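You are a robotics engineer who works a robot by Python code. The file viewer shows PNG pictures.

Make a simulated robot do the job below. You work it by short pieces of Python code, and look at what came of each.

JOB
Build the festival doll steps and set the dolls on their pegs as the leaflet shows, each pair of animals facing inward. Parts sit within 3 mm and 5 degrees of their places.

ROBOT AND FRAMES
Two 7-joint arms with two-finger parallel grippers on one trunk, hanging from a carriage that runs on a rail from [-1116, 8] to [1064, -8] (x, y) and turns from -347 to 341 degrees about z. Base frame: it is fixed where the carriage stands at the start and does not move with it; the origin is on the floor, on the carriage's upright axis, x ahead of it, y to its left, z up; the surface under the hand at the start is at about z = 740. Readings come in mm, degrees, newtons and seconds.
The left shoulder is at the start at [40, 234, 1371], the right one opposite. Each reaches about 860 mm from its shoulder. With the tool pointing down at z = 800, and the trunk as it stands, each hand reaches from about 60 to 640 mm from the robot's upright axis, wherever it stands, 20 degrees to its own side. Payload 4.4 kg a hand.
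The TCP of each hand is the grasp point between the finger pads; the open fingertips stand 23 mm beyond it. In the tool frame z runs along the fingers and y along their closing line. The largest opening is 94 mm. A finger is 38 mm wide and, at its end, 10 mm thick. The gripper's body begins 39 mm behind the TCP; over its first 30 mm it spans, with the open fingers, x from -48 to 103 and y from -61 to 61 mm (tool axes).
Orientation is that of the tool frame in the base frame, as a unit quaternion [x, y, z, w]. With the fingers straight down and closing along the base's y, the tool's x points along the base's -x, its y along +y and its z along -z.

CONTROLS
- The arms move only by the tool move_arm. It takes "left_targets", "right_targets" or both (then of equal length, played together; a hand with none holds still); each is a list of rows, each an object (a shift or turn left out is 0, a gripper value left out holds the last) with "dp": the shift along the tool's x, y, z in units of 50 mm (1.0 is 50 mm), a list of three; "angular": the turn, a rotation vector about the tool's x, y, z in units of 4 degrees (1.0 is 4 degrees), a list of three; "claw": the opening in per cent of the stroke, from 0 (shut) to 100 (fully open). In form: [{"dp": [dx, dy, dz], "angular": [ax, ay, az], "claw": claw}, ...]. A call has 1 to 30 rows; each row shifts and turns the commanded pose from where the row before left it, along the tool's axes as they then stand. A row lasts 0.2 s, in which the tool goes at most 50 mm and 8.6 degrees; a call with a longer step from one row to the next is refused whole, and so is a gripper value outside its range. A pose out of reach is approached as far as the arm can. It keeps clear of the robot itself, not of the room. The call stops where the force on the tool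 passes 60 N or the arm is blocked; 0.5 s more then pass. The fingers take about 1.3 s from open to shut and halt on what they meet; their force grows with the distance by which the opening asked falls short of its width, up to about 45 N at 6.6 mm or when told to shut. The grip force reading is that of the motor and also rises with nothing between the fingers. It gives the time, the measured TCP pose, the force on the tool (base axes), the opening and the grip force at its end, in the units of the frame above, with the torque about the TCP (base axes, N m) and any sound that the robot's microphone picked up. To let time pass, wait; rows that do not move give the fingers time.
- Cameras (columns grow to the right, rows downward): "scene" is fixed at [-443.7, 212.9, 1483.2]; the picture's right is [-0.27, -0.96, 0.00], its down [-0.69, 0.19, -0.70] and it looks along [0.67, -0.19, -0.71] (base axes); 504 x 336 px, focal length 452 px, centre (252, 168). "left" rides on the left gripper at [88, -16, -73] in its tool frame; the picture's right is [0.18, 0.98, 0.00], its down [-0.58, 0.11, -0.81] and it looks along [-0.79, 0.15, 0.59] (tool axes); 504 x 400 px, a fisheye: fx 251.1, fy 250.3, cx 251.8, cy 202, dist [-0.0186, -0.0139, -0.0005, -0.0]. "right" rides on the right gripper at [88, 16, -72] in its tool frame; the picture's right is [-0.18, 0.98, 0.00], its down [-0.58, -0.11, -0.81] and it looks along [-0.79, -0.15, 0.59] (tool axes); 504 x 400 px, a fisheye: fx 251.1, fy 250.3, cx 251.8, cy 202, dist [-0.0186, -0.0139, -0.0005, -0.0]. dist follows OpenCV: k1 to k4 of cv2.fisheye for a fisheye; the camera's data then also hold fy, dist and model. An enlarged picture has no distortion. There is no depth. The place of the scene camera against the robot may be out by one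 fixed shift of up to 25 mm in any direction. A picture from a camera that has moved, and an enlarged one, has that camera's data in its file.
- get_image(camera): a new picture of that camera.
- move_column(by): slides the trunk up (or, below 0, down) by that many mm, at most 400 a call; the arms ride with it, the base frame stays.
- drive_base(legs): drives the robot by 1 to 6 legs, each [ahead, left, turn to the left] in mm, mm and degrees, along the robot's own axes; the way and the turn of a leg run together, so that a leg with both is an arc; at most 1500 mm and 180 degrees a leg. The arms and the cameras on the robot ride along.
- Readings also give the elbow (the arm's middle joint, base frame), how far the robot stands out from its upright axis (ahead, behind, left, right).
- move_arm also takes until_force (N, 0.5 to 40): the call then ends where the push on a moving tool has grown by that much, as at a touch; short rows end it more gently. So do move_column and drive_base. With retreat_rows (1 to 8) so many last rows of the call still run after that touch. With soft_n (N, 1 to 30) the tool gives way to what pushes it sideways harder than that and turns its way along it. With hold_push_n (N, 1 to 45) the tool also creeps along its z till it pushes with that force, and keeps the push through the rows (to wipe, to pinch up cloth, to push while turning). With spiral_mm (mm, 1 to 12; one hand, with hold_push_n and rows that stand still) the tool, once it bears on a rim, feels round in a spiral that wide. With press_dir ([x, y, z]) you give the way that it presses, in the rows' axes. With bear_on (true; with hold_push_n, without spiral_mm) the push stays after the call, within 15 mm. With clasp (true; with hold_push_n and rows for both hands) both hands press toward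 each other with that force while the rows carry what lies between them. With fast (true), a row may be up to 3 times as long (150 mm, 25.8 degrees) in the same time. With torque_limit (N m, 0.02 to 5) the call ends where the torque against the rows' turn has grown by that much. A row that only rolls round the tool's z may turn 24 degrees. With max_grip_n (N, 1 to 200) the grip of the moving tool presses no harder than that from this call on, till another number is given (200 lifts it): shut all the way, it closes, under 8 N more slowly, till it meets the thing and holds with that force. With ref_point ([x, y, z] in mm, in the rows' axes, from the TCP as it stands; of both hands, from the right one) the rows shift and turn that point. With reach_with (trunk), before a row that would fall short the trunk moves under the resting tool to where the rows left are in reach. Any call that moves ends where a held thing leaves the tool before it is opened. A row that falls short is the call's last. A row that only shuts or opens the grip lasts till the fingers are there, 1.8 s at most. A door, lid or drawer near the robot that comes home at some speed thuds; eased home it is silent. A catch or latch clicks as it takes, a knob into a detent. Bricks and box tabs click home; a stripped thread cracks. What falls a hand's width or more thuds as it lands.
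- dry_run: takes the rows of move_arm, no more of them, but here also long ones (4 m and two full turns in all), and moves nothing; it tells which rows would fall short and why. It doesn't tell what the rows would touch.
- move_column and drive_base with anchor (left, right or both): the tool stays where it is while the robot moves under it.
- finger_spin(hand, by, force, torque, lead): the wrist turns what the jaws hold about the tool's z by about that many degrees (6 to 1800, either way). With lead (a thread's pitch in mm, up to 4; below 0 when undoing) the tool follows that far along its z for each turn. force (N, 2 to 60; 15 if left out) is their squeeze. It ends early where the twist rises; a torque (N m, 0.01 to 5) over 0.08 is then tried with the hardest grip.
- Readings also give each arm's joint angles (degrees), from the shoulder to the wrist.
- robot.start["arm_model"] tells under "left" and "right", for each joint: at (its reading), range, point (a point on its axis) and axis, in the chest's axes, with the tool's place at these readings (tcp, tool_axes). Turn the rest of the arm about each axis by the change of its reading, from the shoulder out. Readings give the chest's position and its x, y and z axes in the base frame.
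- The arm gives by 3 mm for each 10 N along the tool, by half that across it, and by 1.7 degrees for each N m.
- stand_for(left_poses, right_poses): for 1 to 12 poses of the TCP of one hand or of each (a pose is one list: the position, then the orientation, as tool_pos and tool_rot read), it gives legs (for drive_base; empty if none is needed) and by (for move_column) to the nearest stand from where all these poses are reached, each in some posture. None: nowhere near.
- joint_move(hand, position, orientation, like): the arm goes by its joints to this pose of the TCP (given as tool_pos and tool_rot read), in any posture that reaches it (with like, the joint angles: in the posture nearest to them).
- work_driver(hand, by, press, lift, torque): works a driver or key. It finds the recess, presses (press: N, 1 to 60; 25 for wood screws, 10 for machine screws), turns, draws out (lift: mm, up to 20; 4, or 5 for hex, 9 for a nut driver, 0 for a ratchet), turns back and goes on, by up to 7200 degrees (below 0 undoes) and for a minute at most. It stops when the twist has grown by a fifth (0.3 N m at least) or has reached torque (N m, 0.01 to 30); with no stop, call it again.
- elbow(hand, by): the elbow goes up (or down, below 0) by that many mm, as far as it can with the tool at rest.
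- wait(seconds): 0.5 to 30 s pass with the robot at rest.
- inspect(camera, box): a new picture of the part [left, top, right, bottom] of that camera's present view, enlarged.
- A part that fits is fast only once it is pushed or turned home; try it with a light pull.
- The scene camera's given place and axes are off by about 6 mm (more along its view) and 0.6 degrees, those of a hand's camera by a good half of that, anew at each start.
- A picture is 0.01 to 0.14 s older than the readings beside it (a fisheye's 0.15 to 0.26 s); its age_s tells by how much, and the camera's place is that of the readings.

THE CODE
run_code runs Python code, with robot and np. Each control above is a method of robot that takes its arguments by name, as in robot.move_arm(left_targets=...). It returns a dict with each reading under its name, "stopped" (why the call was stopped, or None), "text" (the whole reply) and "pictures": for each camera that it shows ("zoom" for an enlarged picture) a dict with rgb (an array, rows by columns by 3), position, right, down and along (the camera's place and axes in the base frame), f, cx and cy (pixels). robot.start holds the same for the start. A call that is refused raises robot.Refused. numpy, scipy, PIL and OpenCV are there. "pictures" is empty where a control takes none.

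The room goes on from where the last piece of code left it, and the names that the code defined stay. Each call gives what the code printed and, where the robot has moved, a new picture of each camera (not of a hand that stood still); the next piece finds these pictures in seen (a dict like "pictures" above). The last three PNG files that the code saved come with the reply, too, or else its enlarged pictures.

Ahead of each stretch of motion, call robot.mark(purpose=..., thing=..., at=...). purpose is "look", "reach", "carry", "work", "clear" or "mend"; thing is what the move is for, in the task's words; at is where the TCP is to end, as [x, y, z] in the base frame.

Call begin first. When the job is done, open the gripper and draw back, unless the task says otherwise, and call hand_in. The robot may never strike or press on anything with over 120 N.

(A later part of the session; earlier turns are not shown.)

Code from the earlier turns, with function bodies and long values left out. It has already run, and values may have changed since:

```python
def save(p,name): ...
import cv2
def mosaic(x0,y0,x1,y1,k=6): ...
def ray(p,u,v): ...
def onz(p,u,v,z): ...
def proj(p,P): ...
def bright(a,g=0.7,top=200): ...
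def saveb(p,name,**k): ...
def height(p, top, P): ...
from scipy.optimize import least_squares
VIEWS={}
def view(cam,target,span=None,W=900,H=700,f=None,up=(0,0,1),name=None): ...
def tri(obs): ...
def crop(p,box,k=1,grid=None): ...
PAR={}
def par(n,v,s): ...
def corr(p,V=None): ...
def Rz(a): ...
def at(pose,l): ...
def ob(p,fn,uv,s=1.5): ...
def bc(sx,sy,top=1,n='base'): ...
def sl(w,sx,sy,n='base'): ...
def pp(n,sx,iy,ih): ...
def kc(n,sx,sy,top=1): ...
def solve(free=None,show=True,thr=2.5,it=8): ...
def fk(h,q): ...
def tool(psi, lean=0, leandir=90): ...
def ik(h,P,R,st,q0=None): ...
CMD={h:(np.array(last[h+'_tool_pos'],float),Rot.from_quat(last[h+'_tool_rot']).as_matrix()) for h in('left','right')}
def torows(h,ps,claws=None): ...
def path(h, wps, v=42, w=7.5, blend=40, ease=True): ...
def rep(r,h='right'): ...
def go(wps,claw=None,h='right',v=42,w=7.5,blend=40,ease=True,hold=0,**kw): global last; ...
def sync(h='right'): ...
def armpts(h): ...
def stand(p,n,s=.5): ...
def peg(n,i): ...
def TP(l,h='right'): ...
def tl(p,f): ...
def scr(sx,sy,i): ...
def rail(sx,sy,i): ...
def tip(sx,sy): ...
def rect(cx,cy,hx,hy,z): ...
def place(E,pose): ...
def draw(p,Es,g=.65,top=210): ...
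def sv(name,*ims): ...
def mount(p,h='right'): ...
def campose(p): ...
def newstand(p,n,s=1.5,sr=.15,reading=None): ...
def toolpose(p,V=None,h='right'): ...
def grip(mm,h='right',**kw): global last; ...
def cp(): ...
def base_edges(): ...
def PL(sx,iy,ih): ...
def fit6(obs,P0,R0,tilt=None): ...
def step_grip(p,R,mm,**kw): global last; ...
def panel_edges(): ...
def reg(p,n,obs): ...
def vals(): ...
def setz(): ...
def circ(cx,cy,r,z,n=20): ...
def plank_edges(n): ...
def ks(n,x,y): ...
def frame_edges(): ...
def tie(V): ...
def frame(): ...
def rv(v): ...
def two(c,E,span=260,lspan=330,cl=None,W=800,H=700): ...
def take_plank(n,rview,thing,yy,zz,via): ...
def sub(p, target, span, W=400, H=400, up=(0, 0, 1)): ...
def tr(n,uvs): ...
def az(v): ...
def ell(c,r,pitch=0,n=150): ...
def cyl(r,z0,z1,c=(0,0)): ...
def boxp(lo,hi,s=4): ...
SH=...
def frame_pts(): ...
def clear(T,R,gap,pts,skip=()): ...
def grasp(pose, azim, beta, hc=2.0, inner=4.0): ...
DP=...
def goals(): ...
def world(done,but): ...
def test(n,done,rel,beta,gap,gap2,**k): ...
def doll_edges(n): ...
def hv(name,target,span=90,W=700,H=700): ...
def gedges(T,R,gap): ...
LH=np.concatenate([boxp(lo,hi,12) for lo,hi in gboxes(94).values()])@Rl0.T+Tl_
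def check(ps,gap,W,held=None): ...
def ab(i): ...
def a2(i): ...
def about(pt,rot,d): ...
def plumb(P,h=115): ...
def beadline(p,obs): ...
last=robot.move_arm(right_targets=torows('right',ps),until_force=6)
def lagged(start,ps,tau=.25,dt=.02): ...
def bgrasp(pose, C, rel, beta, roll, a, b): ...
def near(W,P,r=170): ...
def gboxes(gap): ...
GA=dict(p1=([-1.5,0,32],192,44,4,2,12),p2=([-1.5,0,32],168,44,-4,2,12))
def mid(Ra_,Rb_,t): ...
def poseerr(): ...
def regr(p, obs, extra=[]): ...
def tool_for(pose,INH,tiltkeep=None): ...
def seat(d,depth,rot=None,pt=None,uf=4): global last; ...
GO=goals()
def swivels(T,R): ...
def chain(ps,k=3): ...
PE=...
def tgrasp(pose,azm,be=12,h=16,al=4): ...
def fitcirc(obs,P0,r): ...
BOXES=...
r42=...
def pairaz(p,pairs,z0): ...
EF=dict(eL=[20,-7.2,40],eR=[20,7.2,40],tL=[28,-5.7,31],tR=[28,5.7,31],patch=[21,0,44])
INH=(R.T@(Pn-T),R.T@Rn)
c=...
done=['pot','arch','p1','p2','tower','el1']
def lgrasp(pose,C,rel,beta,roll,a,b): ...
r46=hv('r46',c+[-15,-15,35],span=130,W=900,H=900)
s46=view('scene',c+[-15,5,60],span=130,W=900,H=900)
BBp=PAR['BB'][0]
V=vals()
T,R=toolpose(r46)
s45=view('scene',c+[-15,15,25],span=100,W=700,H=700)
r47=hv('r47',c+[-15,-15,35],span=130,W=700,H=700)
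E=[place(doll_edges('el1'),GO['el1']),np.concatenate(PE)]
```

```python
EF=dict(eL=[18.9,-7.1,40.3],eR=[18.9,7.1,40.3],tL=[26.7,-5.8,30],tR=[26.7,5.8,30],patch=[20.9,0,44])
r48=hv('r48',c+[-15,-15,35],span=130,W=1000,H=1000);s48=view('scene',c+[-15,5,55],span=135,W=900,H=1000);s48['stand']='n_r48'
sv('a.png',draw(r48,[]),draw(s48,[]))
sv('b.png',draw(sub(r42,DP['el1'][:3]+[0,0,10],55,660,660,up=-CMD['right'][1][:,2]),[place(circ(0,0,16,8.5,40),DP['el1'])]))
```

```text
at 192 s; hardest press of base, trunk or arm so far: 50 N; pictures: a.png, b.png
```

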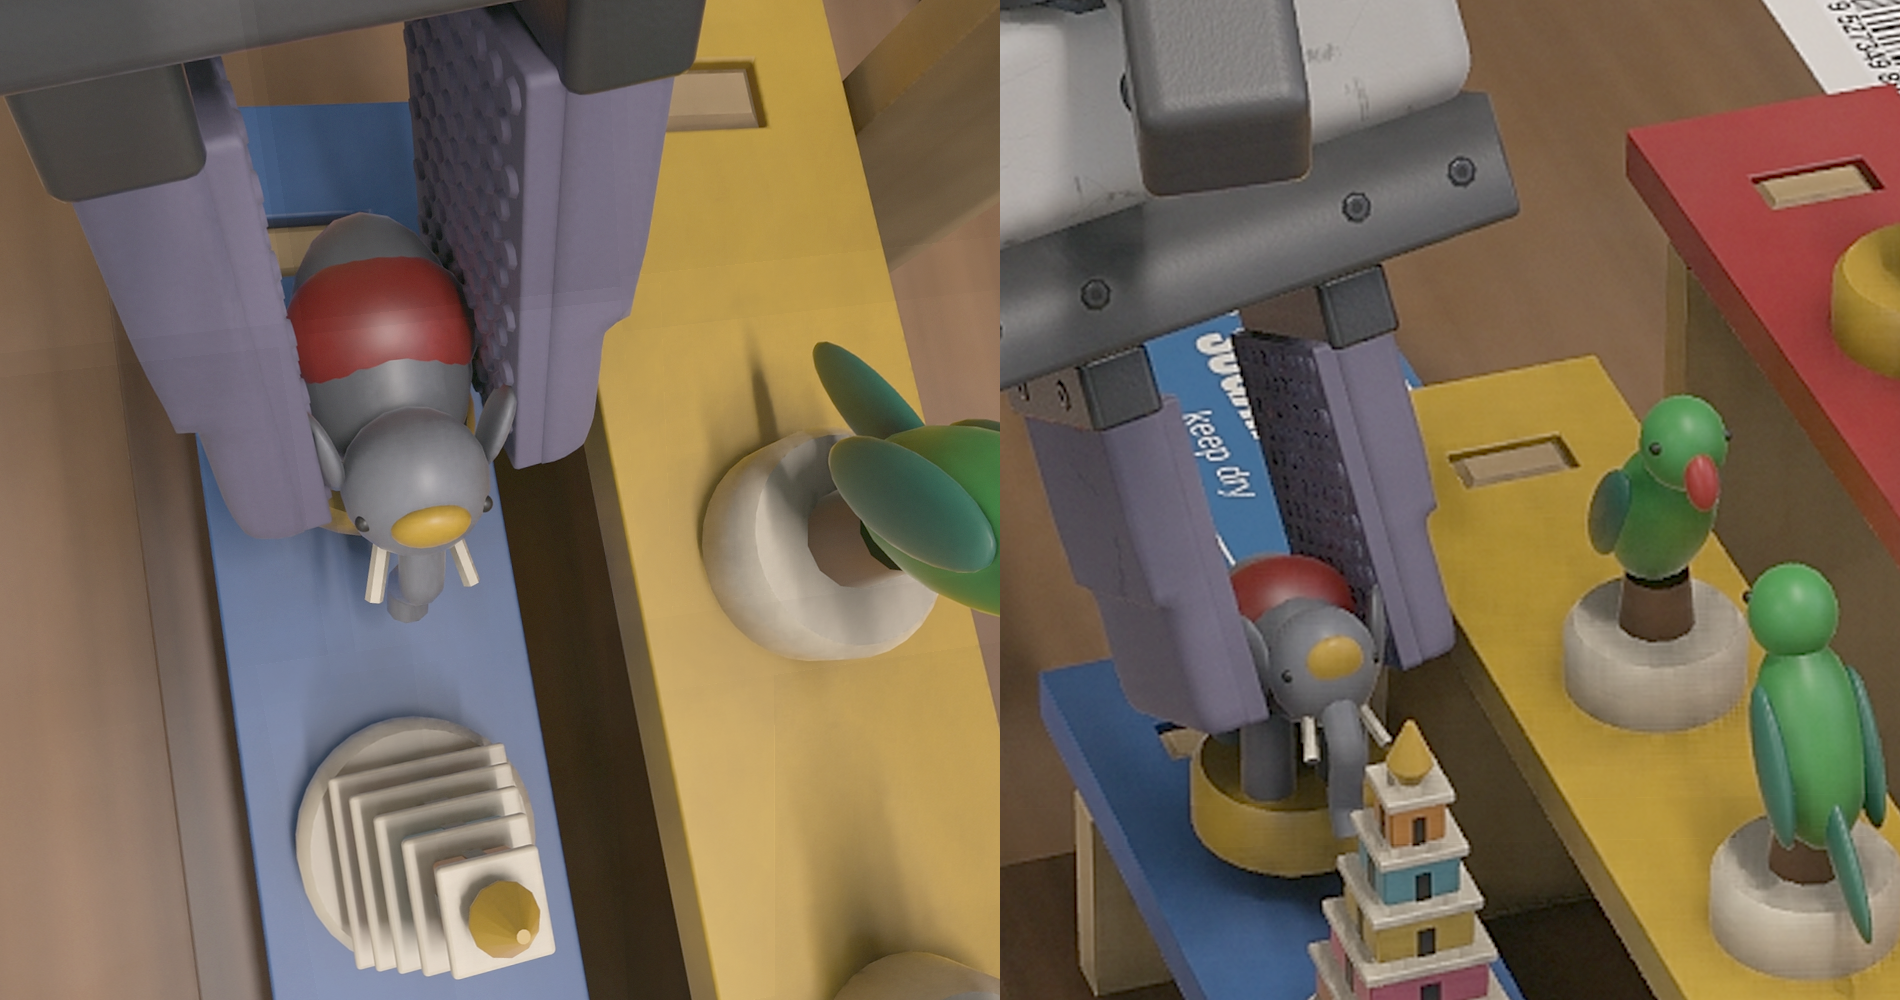

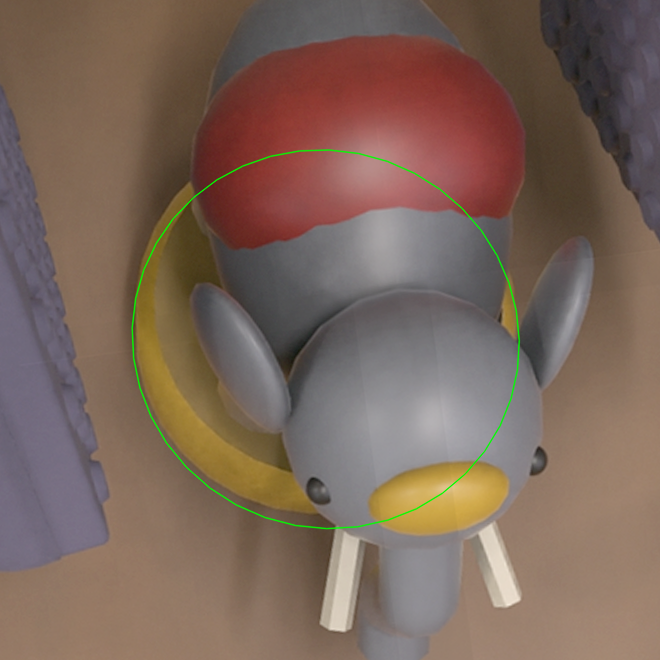

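```python
V=vals()
regr(r48,[(ks('YY',100,-9.6)(V),(753,61)),(ks('YY',90,-9.6)(V),(768,127)),(GO['tower'][:3]+[0,-.3,9],(416,837)),(GO['tower'][:3]+[0,-.3,67],(524,936))],[(s48,scr(1,1,2),(96,295)),(s48,scr(1,-1,2),(356,207)),(s48,scr(1,-1,1),(462,171))])
Pn,Rn=fit6([(r48,EF[k],uv) for k,uv in[('eL',(362,523)),('eR',(488,504)),('tL',(374,600)),('tR',(472,583)),('patch',(431,526))]]+[(s48,EF['patch'],(334,657)),(s48,EF['eL'],(287,677)),(s48,EF['tL'],(311,759)),(s48,[0,0,0],(294,814))],c,Rz(GO['el1'][3]))
q=corr(r48)
for uv in[(333,528),(356,535),(475,420)]: X=onz(q,*uv,c[2]+17.5)-c;print(X,np.hypot(*X[:2]))
print('tower rim',onz(q,415,715,c[2]+9)-c,'slot',onz(q,300,215,c[2])-c,'end',onz(q,320,104,c[2])-c)
```

```text
regr [-0.46  0.89 -2.05  0.05  0.03  0.29] [-1.5 -0.4 -1.5 -0.7  1.4  1.3 -0.  -0.1  0.4 -0.9 -0.   0.1 -1.1  0.8]
offset from target [ 1.58 -1.58  9.14 -0.49  0.56  0.22] res [-0.1 -0.1 -1.2  0.   1.5  0.1 -1.8  0.9  3.  -0.6  0.  -1.3 -1.5  0.8  0.2  0.8  0.2 -0.5]
[-12.7   5.4  17.5] 13.807304310225764
[-14.1   2.3  17.5] 14.274260059921415
[  0.9 -17.3  17.5] 17.33074103163548
tower rim [-40.4  -3.7   9. ] slot [42.6  2.5  0. ] end [62.5 -3.3  0. ]
at 192 s; hardest press of base, trunk or arm so far: 50 N; pictures: none, as the robot has not moved
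```

```python
robot.mark(purpose='mend',thing='elephant',at=(cp()+[-1.3,.7,-8]).tolist())
seat([-1.3,.6,.5],12.5,uf=5)
s45=view('scene',c+[-15,15,25],span=100,W=700,H=700);r47=hv('r47',c+[-15,-15,35],span=130,W=700,H=700)
E=[place(doll_edges('el1'),GO['el1']),np.concatenate(PE)];sv('a.png',draw(r47,[]),draw(s45,E))
```

```text
t 193.4 pos [435.1 -54.8 857.3] cmd [435.4 -54.8 856.8] rot err [ 0.2  -0.3   0.17] F [-0.6, -0.2, -0.8] Tq [0.02, 0.0, 0.0] gap 21.2 12.2 stop stopped in row 3 (right hand): the force on the tool changed by as much as was asked; the commanded pose now lies on the row's line, as far along as the tool got
   q [19.7, 24.3, -100.7, 116.9, -9.8, -101.6, -55.7] elbow [284.8, 203.8, 1035.1] ["right joints allow a turn about the tool's z of: [260.0, -170.0]", 'hardest press of base, trunk or arm so far: 50 N', 'stops so far: 1', "stopped in row 3 (right hand): the force on the tool changed by as much as was asked; the commanded pose now lies on the row's line, as far along as the tool got"]
sank 0.10000000000002274
at 193 s; hardest press of base, trunk or arm so far: 50 N; pictures: scene, a.png
```

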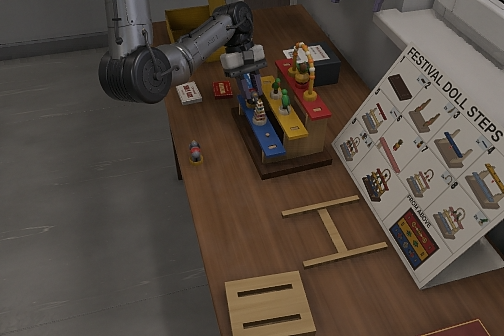

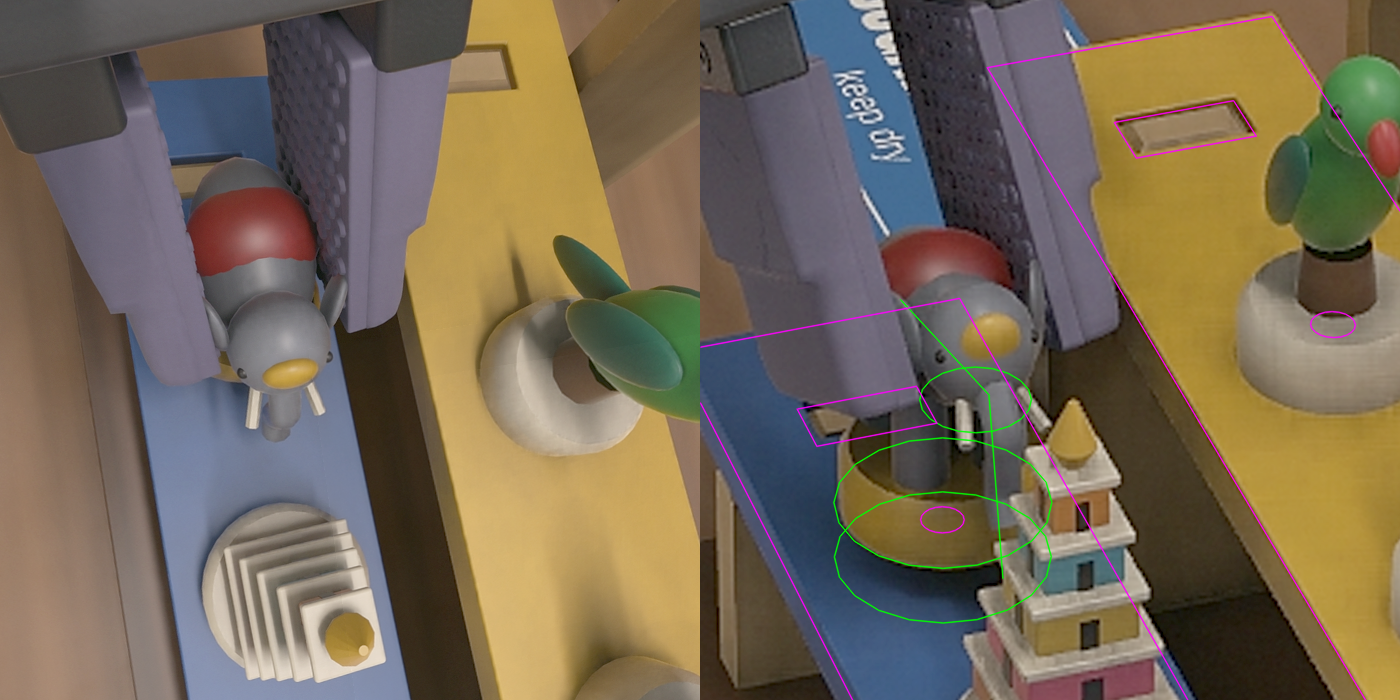

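```python
r49=hv('r49',c+[-12,-8,25],span=125,W=1300,H=1500);V=vals()
sv('a.png',draw(r49,[],g=.55))
q=corr(r48);print([onz(q,*uv,c[2])-c for uv in[(212,560),(516,560),(271,990),(585,990)]])
```

```text
[array([-12.9,  22.5,   0. ]), array([-19. , -25.1,   0. ]), array([-75.8,  21. ,   0. ]), array([-86.3, -25.3,   0. ])]
at 193 s; hardest press of base, trunk or arm so far: 50 N; pictures: a.png
```

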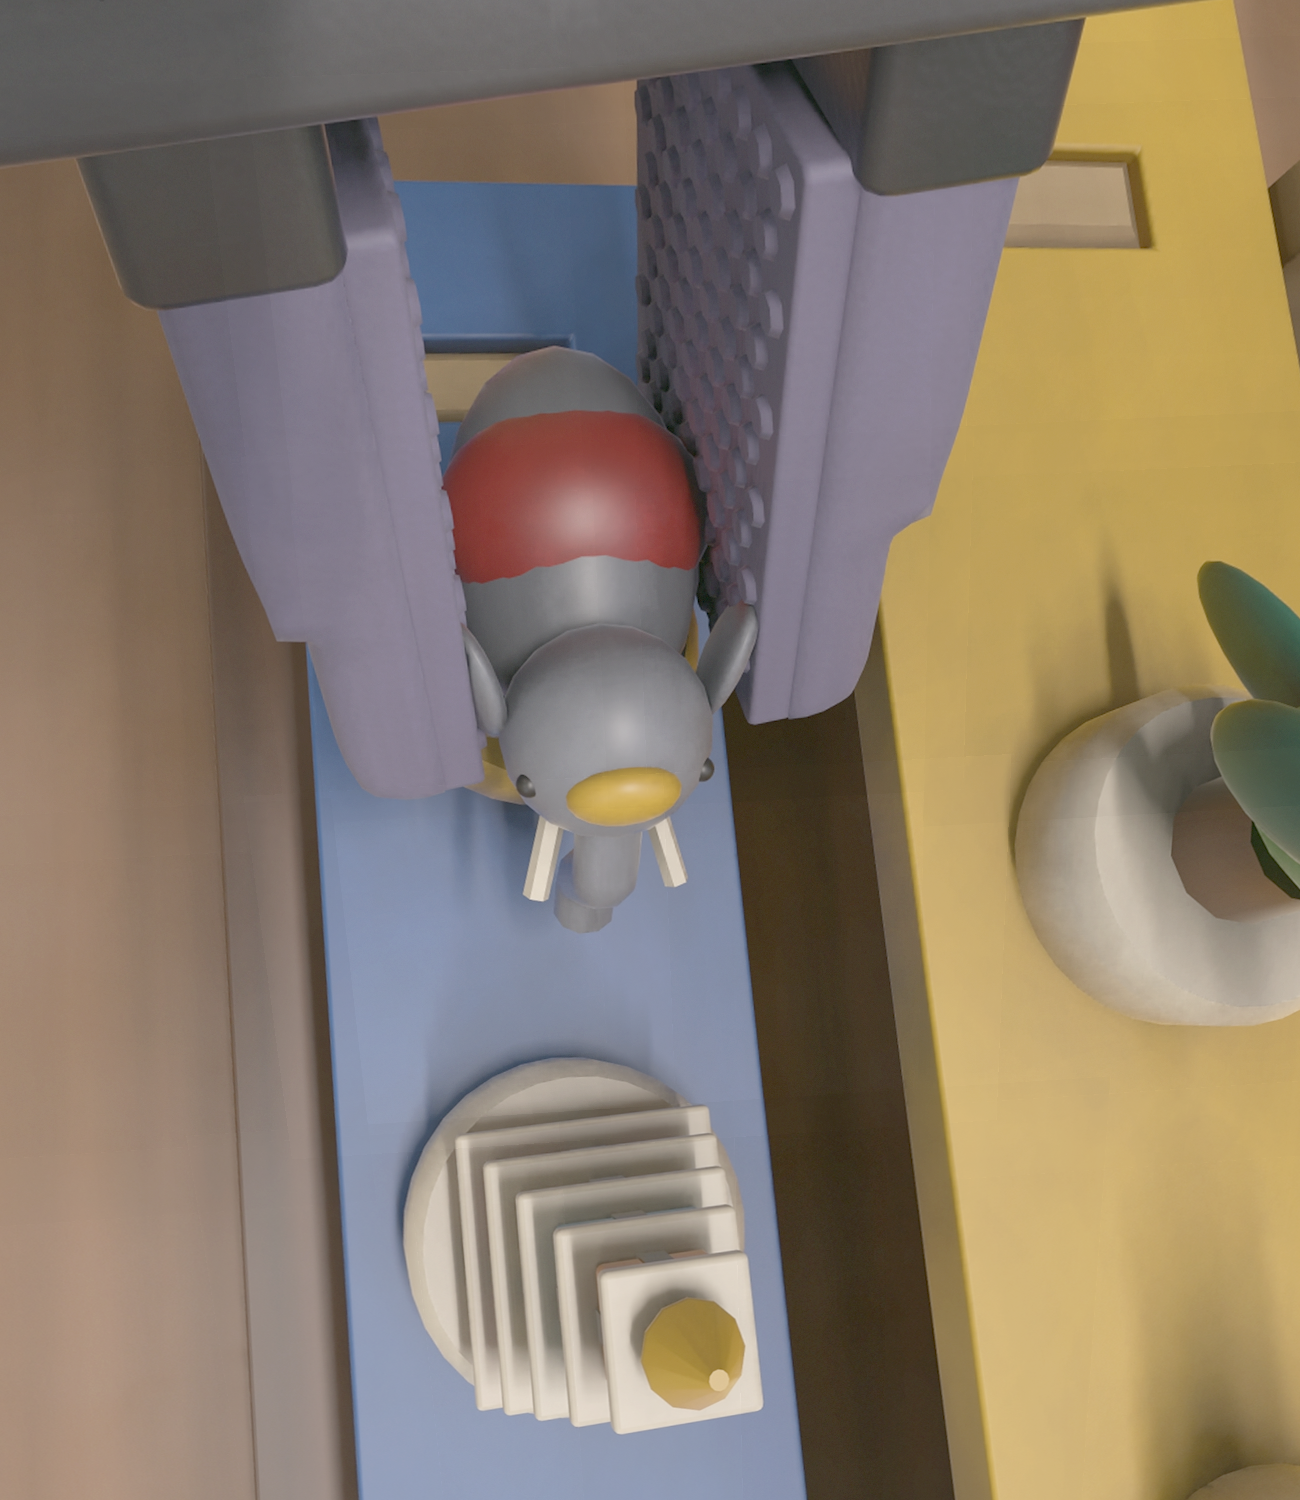

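```python
def reglines(p,cons):
    # cons: (uv, height over blue top, fn(local xy)->residual mm), local frame of the blue plank
    k=p['stand'];V=vals();m=PAR[k][1];sg=np.array([2,2,2,.2,.2,.2]);B=V['BB']
    def loc(q,uv,h): return (Rz(B[3]).T@(onz(q,*uv,B[2]+h)-B[:3]))[:2]
    def f(x):
        V[k]=x;q=corr(p,V);return np.r_[[fn(loc(q,uv,h))/.2 for uv,h,fn in cons],(x-m)/sg]
    so=least_squares(f,m+.01);PAR[k][0]=so.x;print('reg',np.array2string(so.x,precision=2),(so.fun[:-6]*.2).round(1));q=corr(p)
    return lambda uv,h: loc(q,uv,h)
ly=lambda y,w=1:(lambda P:(P[1]-y)*w);lx=lambda x,w=1:(lambda P:(P[0]-x)*w);lc=lambda x,y,r,w=1:(lambda P:(np.hypot(P[0]-x,P[1]-y)-r)*w)
loc=reglines(r49,[(uv,-.5,ly(23)) for uv in[(313,760),(332,1060),(359,1490)]]+[(uv,0,ly(-23)) for uv in[(728,780),(757,1050),(805,1490)]]+[(uv,0,lx(120)) for uv in[(400,181),(634,186)]]+[((430,335),0,lx(100)),((574,334),0,lx(100)),((450,421),0,lx(90))]+[(uv,42,ly(-27,.5)) for uv in[(880,620),(936,1050),(996,1490)]]+[(uv,42,ly(-73,.5)) for uv in[(1232,5),(1295,330)]]+[((1140,146),42,lx(100,.5)),((1157,249),42,lx(90,.5))]+[(uv,8.5,lc(0,0,17,.5)) for uv in[(403,1230),(570,1057),(745,1220)]])
pts=np.array([loc(uv,15.5) for uv in[(468,789),(500,801),(522,804),(697,645)]]);print(pts)
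print('plinth',least_squares(lambda x:np.hypot(*(pts-x).T)-16,[58,0]).x-[58,0])
print('eyes',(loc((526,786),47.3)+loc((708,769),47.3))/2,'tusks',(loc((536,897),37)+loc((675,883),37))/2,'patch',loc((624,796),51),'rear',loc((560,347),40),'trunk tip',loc((585,932),23),'tower tip',loc((719,1380),66))
print(toolpose(r49)[0])
```

```text
reg [-1.25 -0.27 -1.18 -0.09  0.09  0.4 ] [ 0.1  0.1  0.1 -0.1 -0.  -0.1 -0.2 -0.2  0.4  0.5 -0.2  0.2  0.1 -0.1  0.  -0.2 -0.1 -0.6  0.2  0.1  0.2]
[[ 44.7   8. ]
 [ 43.3   4.9]
 [ 42.8   2.8]
 [ 58.2 -17. ]]
plinth [ 0.2 -0.9]
eyes [40.2 -1. ] tusks [32.1 -1. ] patch [38.2 -0.6] rear [79.9 -0.9] trunk tip [29.3 -1.2] tower tip [-0.4  0. ]
[434.8 -53.7 856.1]
at 193 s; hardest press of base, trunk or arm so far: 50 N; pictures: none, as the robot has not moved
```

```python
go([(cp()+[-1.3,.8,1.2],None)],ease=False,hold=1)
def track(p0,p1,uvs,hs=22):
    # where pixels of view p0 lie in view p1 (same camera, small move)
    a,b=[cv2.cvtColor(p['rgb'],cv2.COLOR_RGB2GRAY).astype('float32') for p in(p0,p1)];out=[]
    for u,v in uvs:
        u,v=int(u),int(v);t=a[v-hs:v+hs,u-hs:u+hs];m=70;x0,y0=max(0,u-hs-m),max(0,v-hs-m);r_=cv2.matchTemplate(b[y0:v+hs+m,x0:u+hs+m],t,cv2.TM_CCOEFF_NORMED);j,i=np.unravel_index(r_.argmax(),r_.shape);out.append((x0+i+hs,y0+j+hs))
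    return out
B=PAR['BB'][0];refs=[((1150,245),42),((719,1380),66),((462,1142),20),((1135,152),42),((480,1405),20)]
RP=[at(B,np.r_[loc(uv,h),h]) for uv,h in refs];T49,R49=toolpose(r49);FT=R49.T@(at(B,[59.2,-.9,7])-T49)
def recheck(n):
    p=hv(n,c+[-12,-8,25],span=125,W=1300,H=1500);regr(p,list(zip(RP,track(r49,p,[u for u,_ in refs]))));T,R=toolpose(p);print('foot',Rz(B[3]).T@(T+R@FT-B[:3])-[58,0,0]);return p
r50=recheck('r50');sv('a.png',cv2.resize(draw(r50,[]),None,fx=.3,fy=.3))
```

```text
t 193.9 pos [432.  -54.2 860.3] cmd [434.1 -54.  858. ] rot err [ 0.2  -0.3   0.17] F [-0.3, 0.9, -0.8] Tq [-0.02, 0.0, -0.01] gap 21.2 12.5 stop None
   q [19.9, 24.6, -100.6, 117.3, -9.7, -101.7, -55.8] elbow [282.1, 208.4, 1036.3] ["right joints allow a turn about the tool's z of: [260.0, -170.0]", 'hardest press of base, trunk or arm so far: 50 N', 'stops so far: 1']
regr [ 0.62  0.12 -2.56  0.03 -0.03  0.31] [-0.8  0.1 -0.2 -0.   0.6 -0.1 -0.7 -0.1  0.9  0. ]
foot [ 0.8 -0.8  7.8]
at 194 s; hardest press of base, trunk or arm so far: 50 N; pictures: scene, a.png
```

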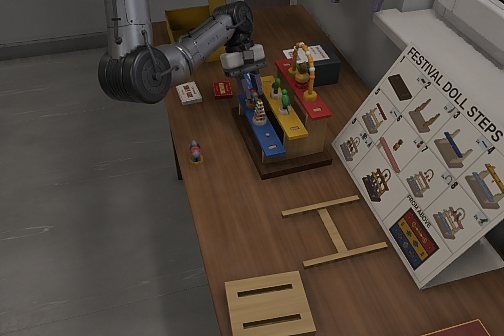

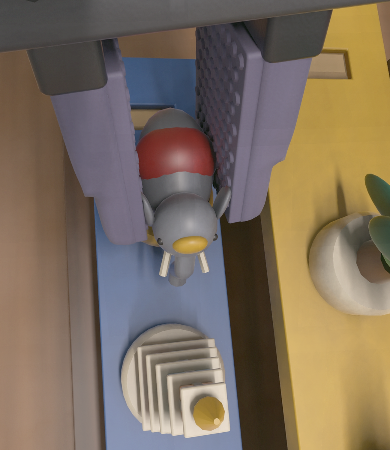

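```python
robot.mark(purpose='carry',thing='elephant',at=(cp()+[-.7,.5,-8]).tolist())
seat([-.7,.5,0],12.5,uf=8)
r51=recheck('r51');s45=view('scene',c+[-15,15,25],span=100,W=700,H=700)
E=[place(doll_edges('el1'),GO['el1']),np.concatenate(PE)];sv('a.png',cv2.resize(draw(r51,[]),None,fx=.45,fy=.45),draw(s45,E))
```

```text
t 195.8 pos [432.2 -53.8 850.5] cmd [433.4 -53.5 850. ] rot err [ 0.2  -0.3   0.17] F [-1.0, -0.1, -1.4] Tq [-0.01, 0.0, -0.05] gap 21.1 12.4 stop stopped in row 6 (right hand): the force on the tool changed by as much as was asked; the commanded pose now lies on the row's line, as far along as the tool got
   q [19.6, 24.5, -100.7, 115.8, -9.9, -100.3, -55.5] elbow [284.5, 204.9, 1033.3] ["right joints allow a turn about the tool's z of: [260.0, -160.0]", 'hardest press of base, trunk or arm so far: 50 N', 'stops so far: 1', "stopped in row 6 (right hand): the force on the tool changed by as much as was asked; the commanded pose now lies on the row's line, as far along as the tool got"]
sank 9.799999999999955
regr [-0.11  0.49 -1.35  0.03 -0.05  0.21] [-0.2  0.  -0.1  0.1  0.3  0.  -0.8 -0.2  0.6 -0. ]
foot [-1.  -0.3 -0.2]
at 196 s; hardest press of base, trunk or arm so far: 50 N; pictures: scene, right, a.png
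```

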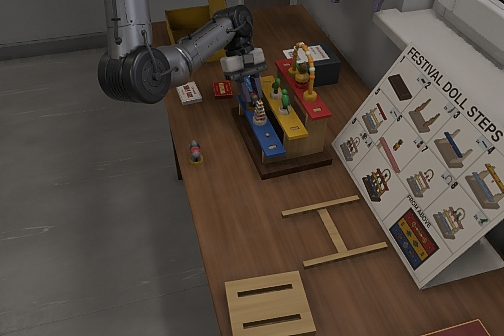

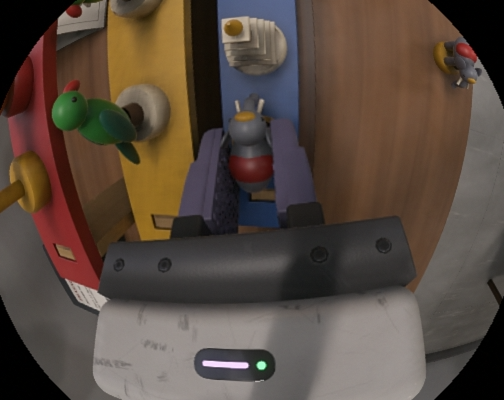

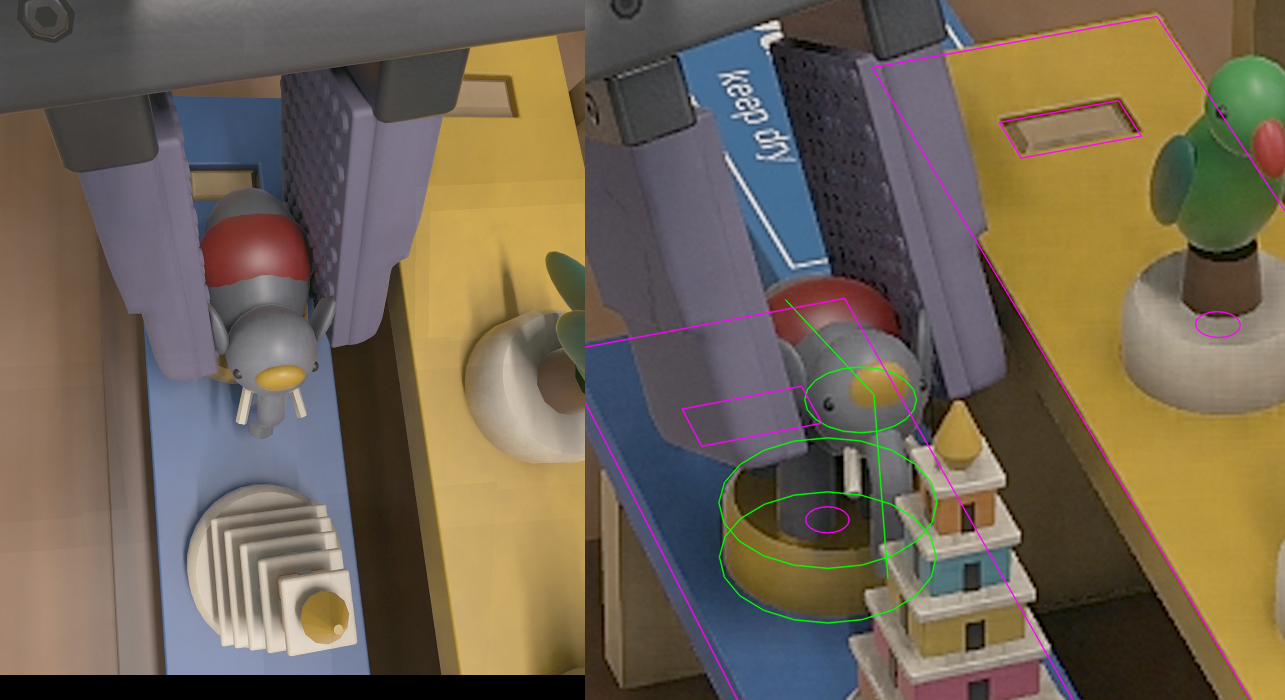

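```python
GA['el2']=([-2,0,33],172,28,-4,4,14);Tg,Rg=bgrasp(DP['el2'],*GA['el2'])
W=world(done,None);W.update(left=LH,boxes=BOXES)
R0=CMD['right'][1];out=cp()-40*R0[:,2]+[2,1.5,0]
wp=[(out+[-8,55,10],mid(R0,tool(90),.3)),([395,70,890],tool(90)),(Tg+[0,0,70],Rg)]
check(path('right',[(out,None)],v=12),28,W);ps=path('right',[(out,None)]+wp+[(Tg,Rg)],v=26,w=8.2,blend=[0,25,30,10]);check(ps[2:],42,W);chain(ps,5)
dr=robot.dry_run(right_targets=torows('right',ps[::-2][::-1]));print(dr['text'])
if 'every row' in dr['text'] and min(clear(T,R,42,np.concatenate([W[k] for k in W if k not in('el2','el1')]))[1] for T,R in ps[3:])>15:
    robot.mark(purpose='clear',thing='elephant',at=out.tolist())
    grip(28);go([(out,None)],v=12)
    robot.mark(purpose='reach',thing='second elephant',at=Tg.tolist())
    go(wp,claw=42,v=26,w=8.2,blend=[25,30]);e=poseerr();print(e)
    go([(Tg-e*.6+[0,0,1],Rg)],v=18)
    r52=hv('r52',DP['el2'][:3]+[3,0,25],span=75,W=900,H=900);s52=view('scene',DP['el2'][:3]+[-10,10,35],span=130,W=700,H=700)
    E=[place(doll_edges('el2'),DP['el2']),gedges(Tg,Rg,42)[:24]];sv('a.png',draw(r52,[]),draw(s52,E));print(toolpose(r52)[0]-Tg)
```

```text
6 el1/f+:1 el1/f+:2 frame/f-:7 frame/f-:11 frame/f-:15 frame/f-:18
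30 frame/f-:18 el1/f-:27 el1/f-:29 el1/f-:34 el1/f-:38 el1/f-:41 el1/f-:45 el1/f-:52 el1/f-:61 el1/f-:72 el1/f-:82 el2/f-:88 el2/f-:81 el2/f-:77 el2/f-:73 el2/f-:70 el2/f-:66 el2/f-:62 el2/f-:58 el2/f-:55 el2/f-:52 el2/f-:50 el2/f-:49 el2/f-:47 el2/f-:46 el2/f-:44 el2/f-:28 el2/f-:9 el2/f-:6 el2/f-:7
[  19.   24. -101.  119.  -11. -104.  -56.] 0.0 [ 290.  208. 1032.]
[  17.   32.  -98.  129.   -2. -108.  -23.] 0.0 [ 276.  256. 1048.]
[ 18.  42. -93. 132.  11. -96.  12.] 0.0 [ 248.  307. 1084.]
[ 14.  52. -83. 131.  25. -81.  40.] 0.0 [ 239.  358. 1122.]
[ 13.  57. -76. 125.  43. -70.  65.] 0.0 [ 232.  380. 1147.]
[ 10.  61. -70. 118.  61. -56.  85.] 0.0 [ 234.  404. 1170.]
[  7.  55. -69. 102.  66. -48.  82.] 0.0 [ 253.  387. 1135.]
every row is in reach
t 196.4 pos [432.1 -53.8 850.5] cmd [433.4 -53.5 850. ] rot err [ 0.2  -0.3   0.17] F [-0.2, -0.5, 0.4] Tq [0.01, -0.05, 0.02] gap 28.0 0.0 stop None
   q [19.6, 24.5, -100.7, 115.8, -9.9, -100.2, -55.5] elbow [284.5, 204.9, 1033.3] ["right joints allow a turn about the tool's z of: [260.0, -160.0]", 'hardest press of base, trunk or arm so far: 50 N', 'stops so far: 1']
t 197.9 pos [453.6 -45.7 884.2] cmd [453.2 -46.3 885.4] rot err [ 0.2  -0.3   0.17] F [-0.6, -0.6, -0.4] Tq [-0.01, -0.01, 0.02] gap 28.0 0.0 stop None
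   q [18.5, 23.8, -101.5, 122.1, -11.4, -107.5, -56.2] elbow [296.7, 204.9, 1030.1] ["right joints allow a turn about the tool's z of: [270.0, -170.0]", 'hardest press of base, trunk or arm so far: 50 N', 'stops so far: 1']
t 204.0 pos [325.9 110.  853.8] cmd [325.4 110.2 852.7] rot err [ 0.12 -0.34 -0.22] F [0.0, 0.9, -0.5] Tq [-0.01, 0.0, 0.02] gap 42.0 0.2 stop None
   q [-26.5, 35.6, -13.2, 116.4, 52.9, -86.3, 68.6] elbow [419.0, 403.0, 1081.8] ["right joints allow a turn about the tool's z of: [140.0, -260.0]", 'hardest press of base, trunk or arm so far: 50 N', 'stops so far: 1']
[ 0.2 -0.4  0.9]
t 205.6 pos [325.2 109.  781.7] cmd [325.3 110.5 783.1] rot err [ 0.16 -0.23  0.13] F [0.1, 0.3, 1.3] Tq [0.0, 0.0, 0.01] gap 42.0 0.0 stop None
   q [-23.0, 31.8, -16.9, 102.5, 50.4, -79.4, 60.9] elbow [423.0, 377.9, 1059.2] ["right joints allow a turn about the tool's z of: [150.0, -250.0]", 'hardest press of base, trunk or arm so far: 50 N', 'stops so far: 1']
[-0.8 -0.7 -1.1]
at 206 s; hardest press of base, trunk or arm so far: 50 N; pictures: scene, right, a.png
```

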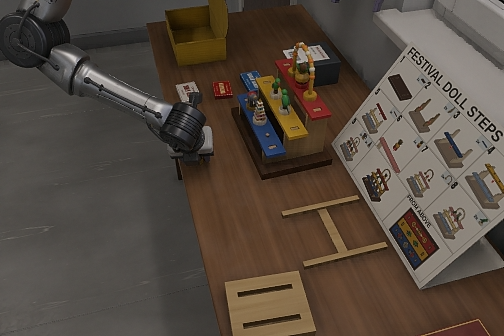

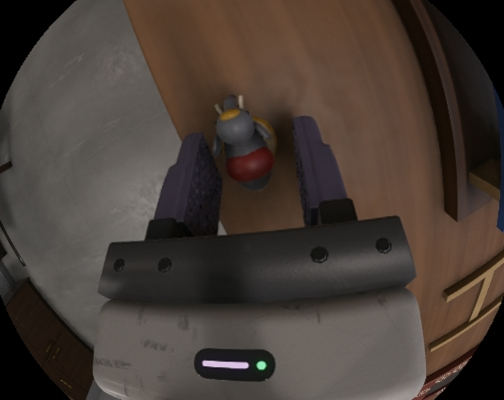

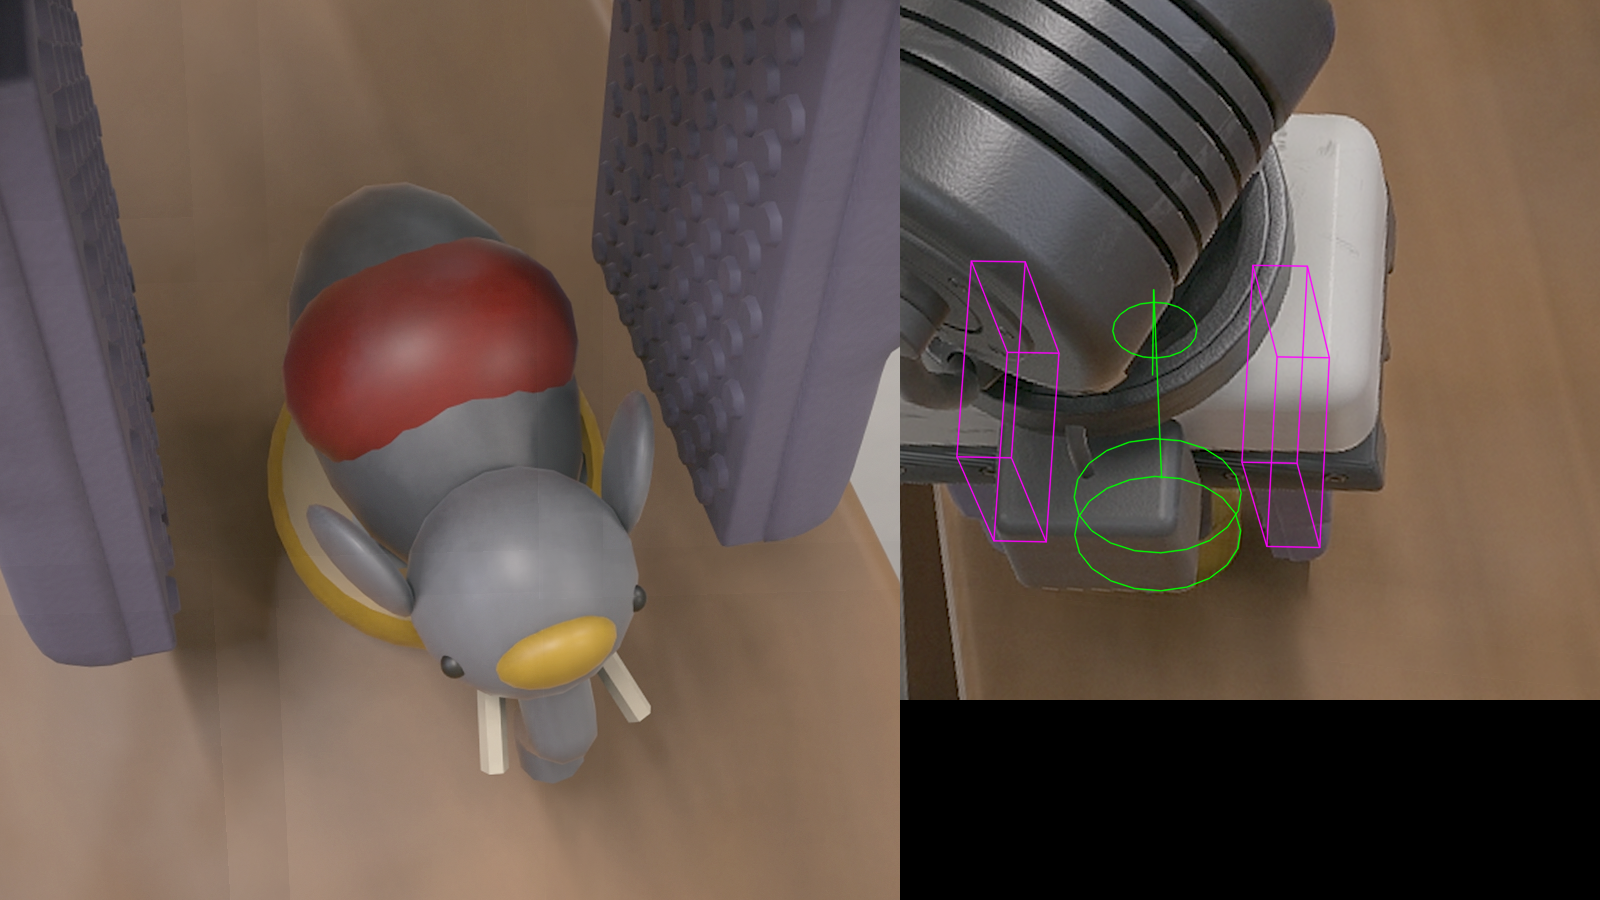

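```python
import inspect as _i
p=VIEWS['r52']
print(pairaz(p,[((452,667),(639,598),40.3),((494,771),(640,716),30)],739.3))
draw(p,[]) if False else None
from PIL import Image
Image.fromarray(p['rgb']).save('a.png')
```

```text
[356.2, 356.1]
at 206 s; hardest press of base, trunk or arm so far: 50 N; pictures: a.png
```

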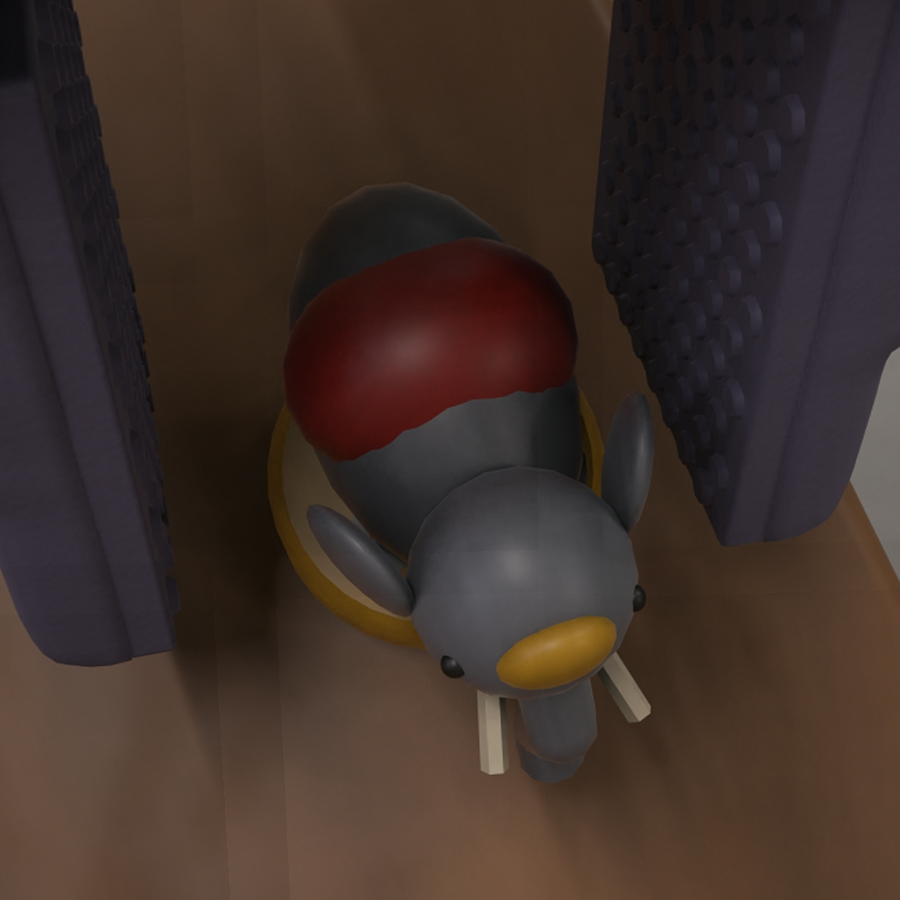

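```python
step_grip(cp()+[0,0,1.2],None,0,max_grip_n=14)
pick2=np.array(last['right_tool_pos'])
p0=VIEWS['r52']
tg=np.array(p0['position'])+np.array(p0['along'])*120
p=hv('r53',tg,span=900*120/p0['f'],W=900,H=900)
Image.fromarray(p['rgb']).save('a.png')
uv=track(p0,p,[(452,667),(639,598),(494,771),(640,716),(557,652)]);print(uv)
print(pairaz(p,[(uv[0],uv[1],40.3),(uv[2],uv[3],30)],739.3))
```

```text
t 207.8 pos [325.1 108.6 784. ] cmd [325.3 110.5 784.3] rot err [ 0.21 -0.24 -0.09] F [1.6, 0.4, -0.5] Tq [0.0, -0.04, -0.01] gap 21.1 12.6 stop None
   q [-23.2, 31.9, -16.8, 103.0, 50.4, -79.6, 61.2] elbow [424.2, 381.7, 1060.0] ["right joints allow a turn about the tool's z of: [150.0, -250.0]", 'hardest press of base, trunk or arm so far: 50 N', 'stops so far: 1']
[(np.int64(401), np.int64(687)), (np.int64(595), np.int64(630)), (np.int64(440), np.int64(792)), (np.int64(593), np.int64(747)), (np.int64(505), np.int64(681))]
[352.0, 351.6]
at 208 s; hardest press of base, trunk or arm so far: 50 N; pictures: scene, right, a.png
```

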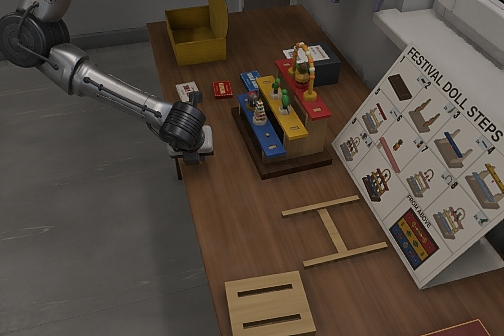

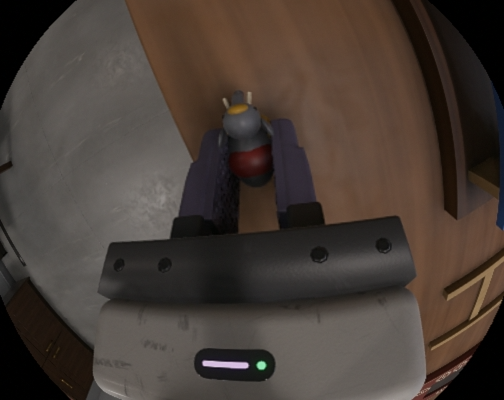

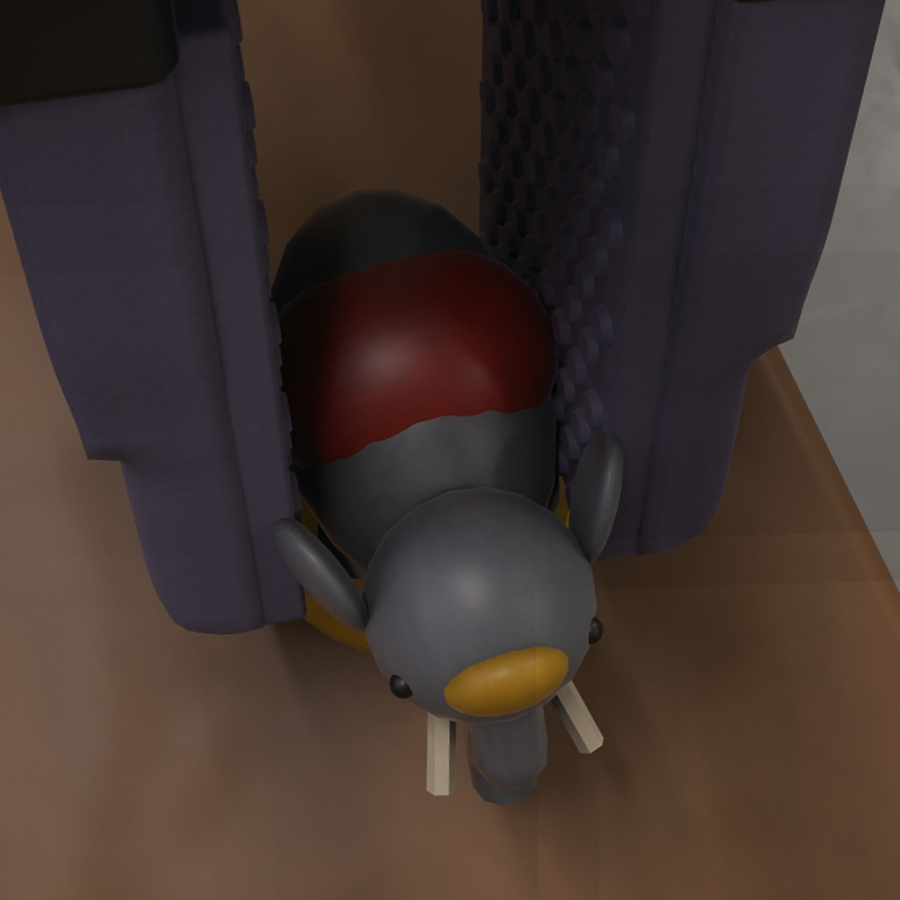

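```python
print(SH['el2'] if isinstance(SH.get('el2'),(list,tuple)) else type(SH.get('el2')))
p0=VIEWS['r52'];p1=VIEWS['r53']
q=corr(p0)
rim=[(268,485),(290,560),(350,625),(420,650),(603,460)]
for tz in (739.3,741,742.5):
  for h in (10,):
    X=np.array([onz(q,*u,tz+h)[:2] for u in rim])
    so=least_squares(lambda c:np.hypot(*(X-c[:2]).T)-c[2],np.r_[X.mean(0),15]);print(tz,h,np.round(so.x,2),so.fun.round(2))
    c=so.x[:2]
    for n,u in zip(['eL','eR','tL','tR','patch'],[(452,667),(639,598),(494,771),(640,716),(557,652)]):
        print('  ',n,np.round(Rz(-3.85)[:2,:2].T@(onz(q,*u,tz+EF[n][2])[:2]-c),2).tolist())
a=Image.fromarray(p0['rgb']).crop((230,330,700,830)).resize((940,1000),Image.LANCZOS)
b=Image.fromarray(p1['rgb']).crop((230,330,700,830)).resize((940,1000),Image.LANCZOS)
im=np.hstack([np.array(a),np.array(b)]).astype(float)
Image.fromarray((255*(im/255)**.6).astype('uint8')).save('a.png')
```

```text
<class 'NoneType'>
739.3 10 [339.1 107.6  15.7] [ 0.1 -0.1 -0.   0.1 -0. ]
   eL [18.15, -6.68]
   eR [18.14, 7.72]
   tL [26.18, -5.72]
   tR [26.19, 6.42]
   patch [19.86, 0.26]
741 10 [339.4 107.4  15.5] [ 0.1 -0.1 -0.   0.1 -0. ]
   eL [17.95, -6.62]
   eR [17.94, 7.56]
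   tL [25.85, -5.67]
   tR [25.86, 6.3]
   patch [19.63, 0.2]
742.5 10 [339.6 107.2  15.3] [ 0.1 -0.1 -0.   0.1 -0. ]
   eL [17.77, -6.57]
   eR [17.76, 7.41]
   tL [25.57, -5.62]
   tR [25.58, 6.2]
   patch [19.43, 0.15]
at 208 s; hardest press of base, trunk or arm so far: 50 N; pictures: a.png
```

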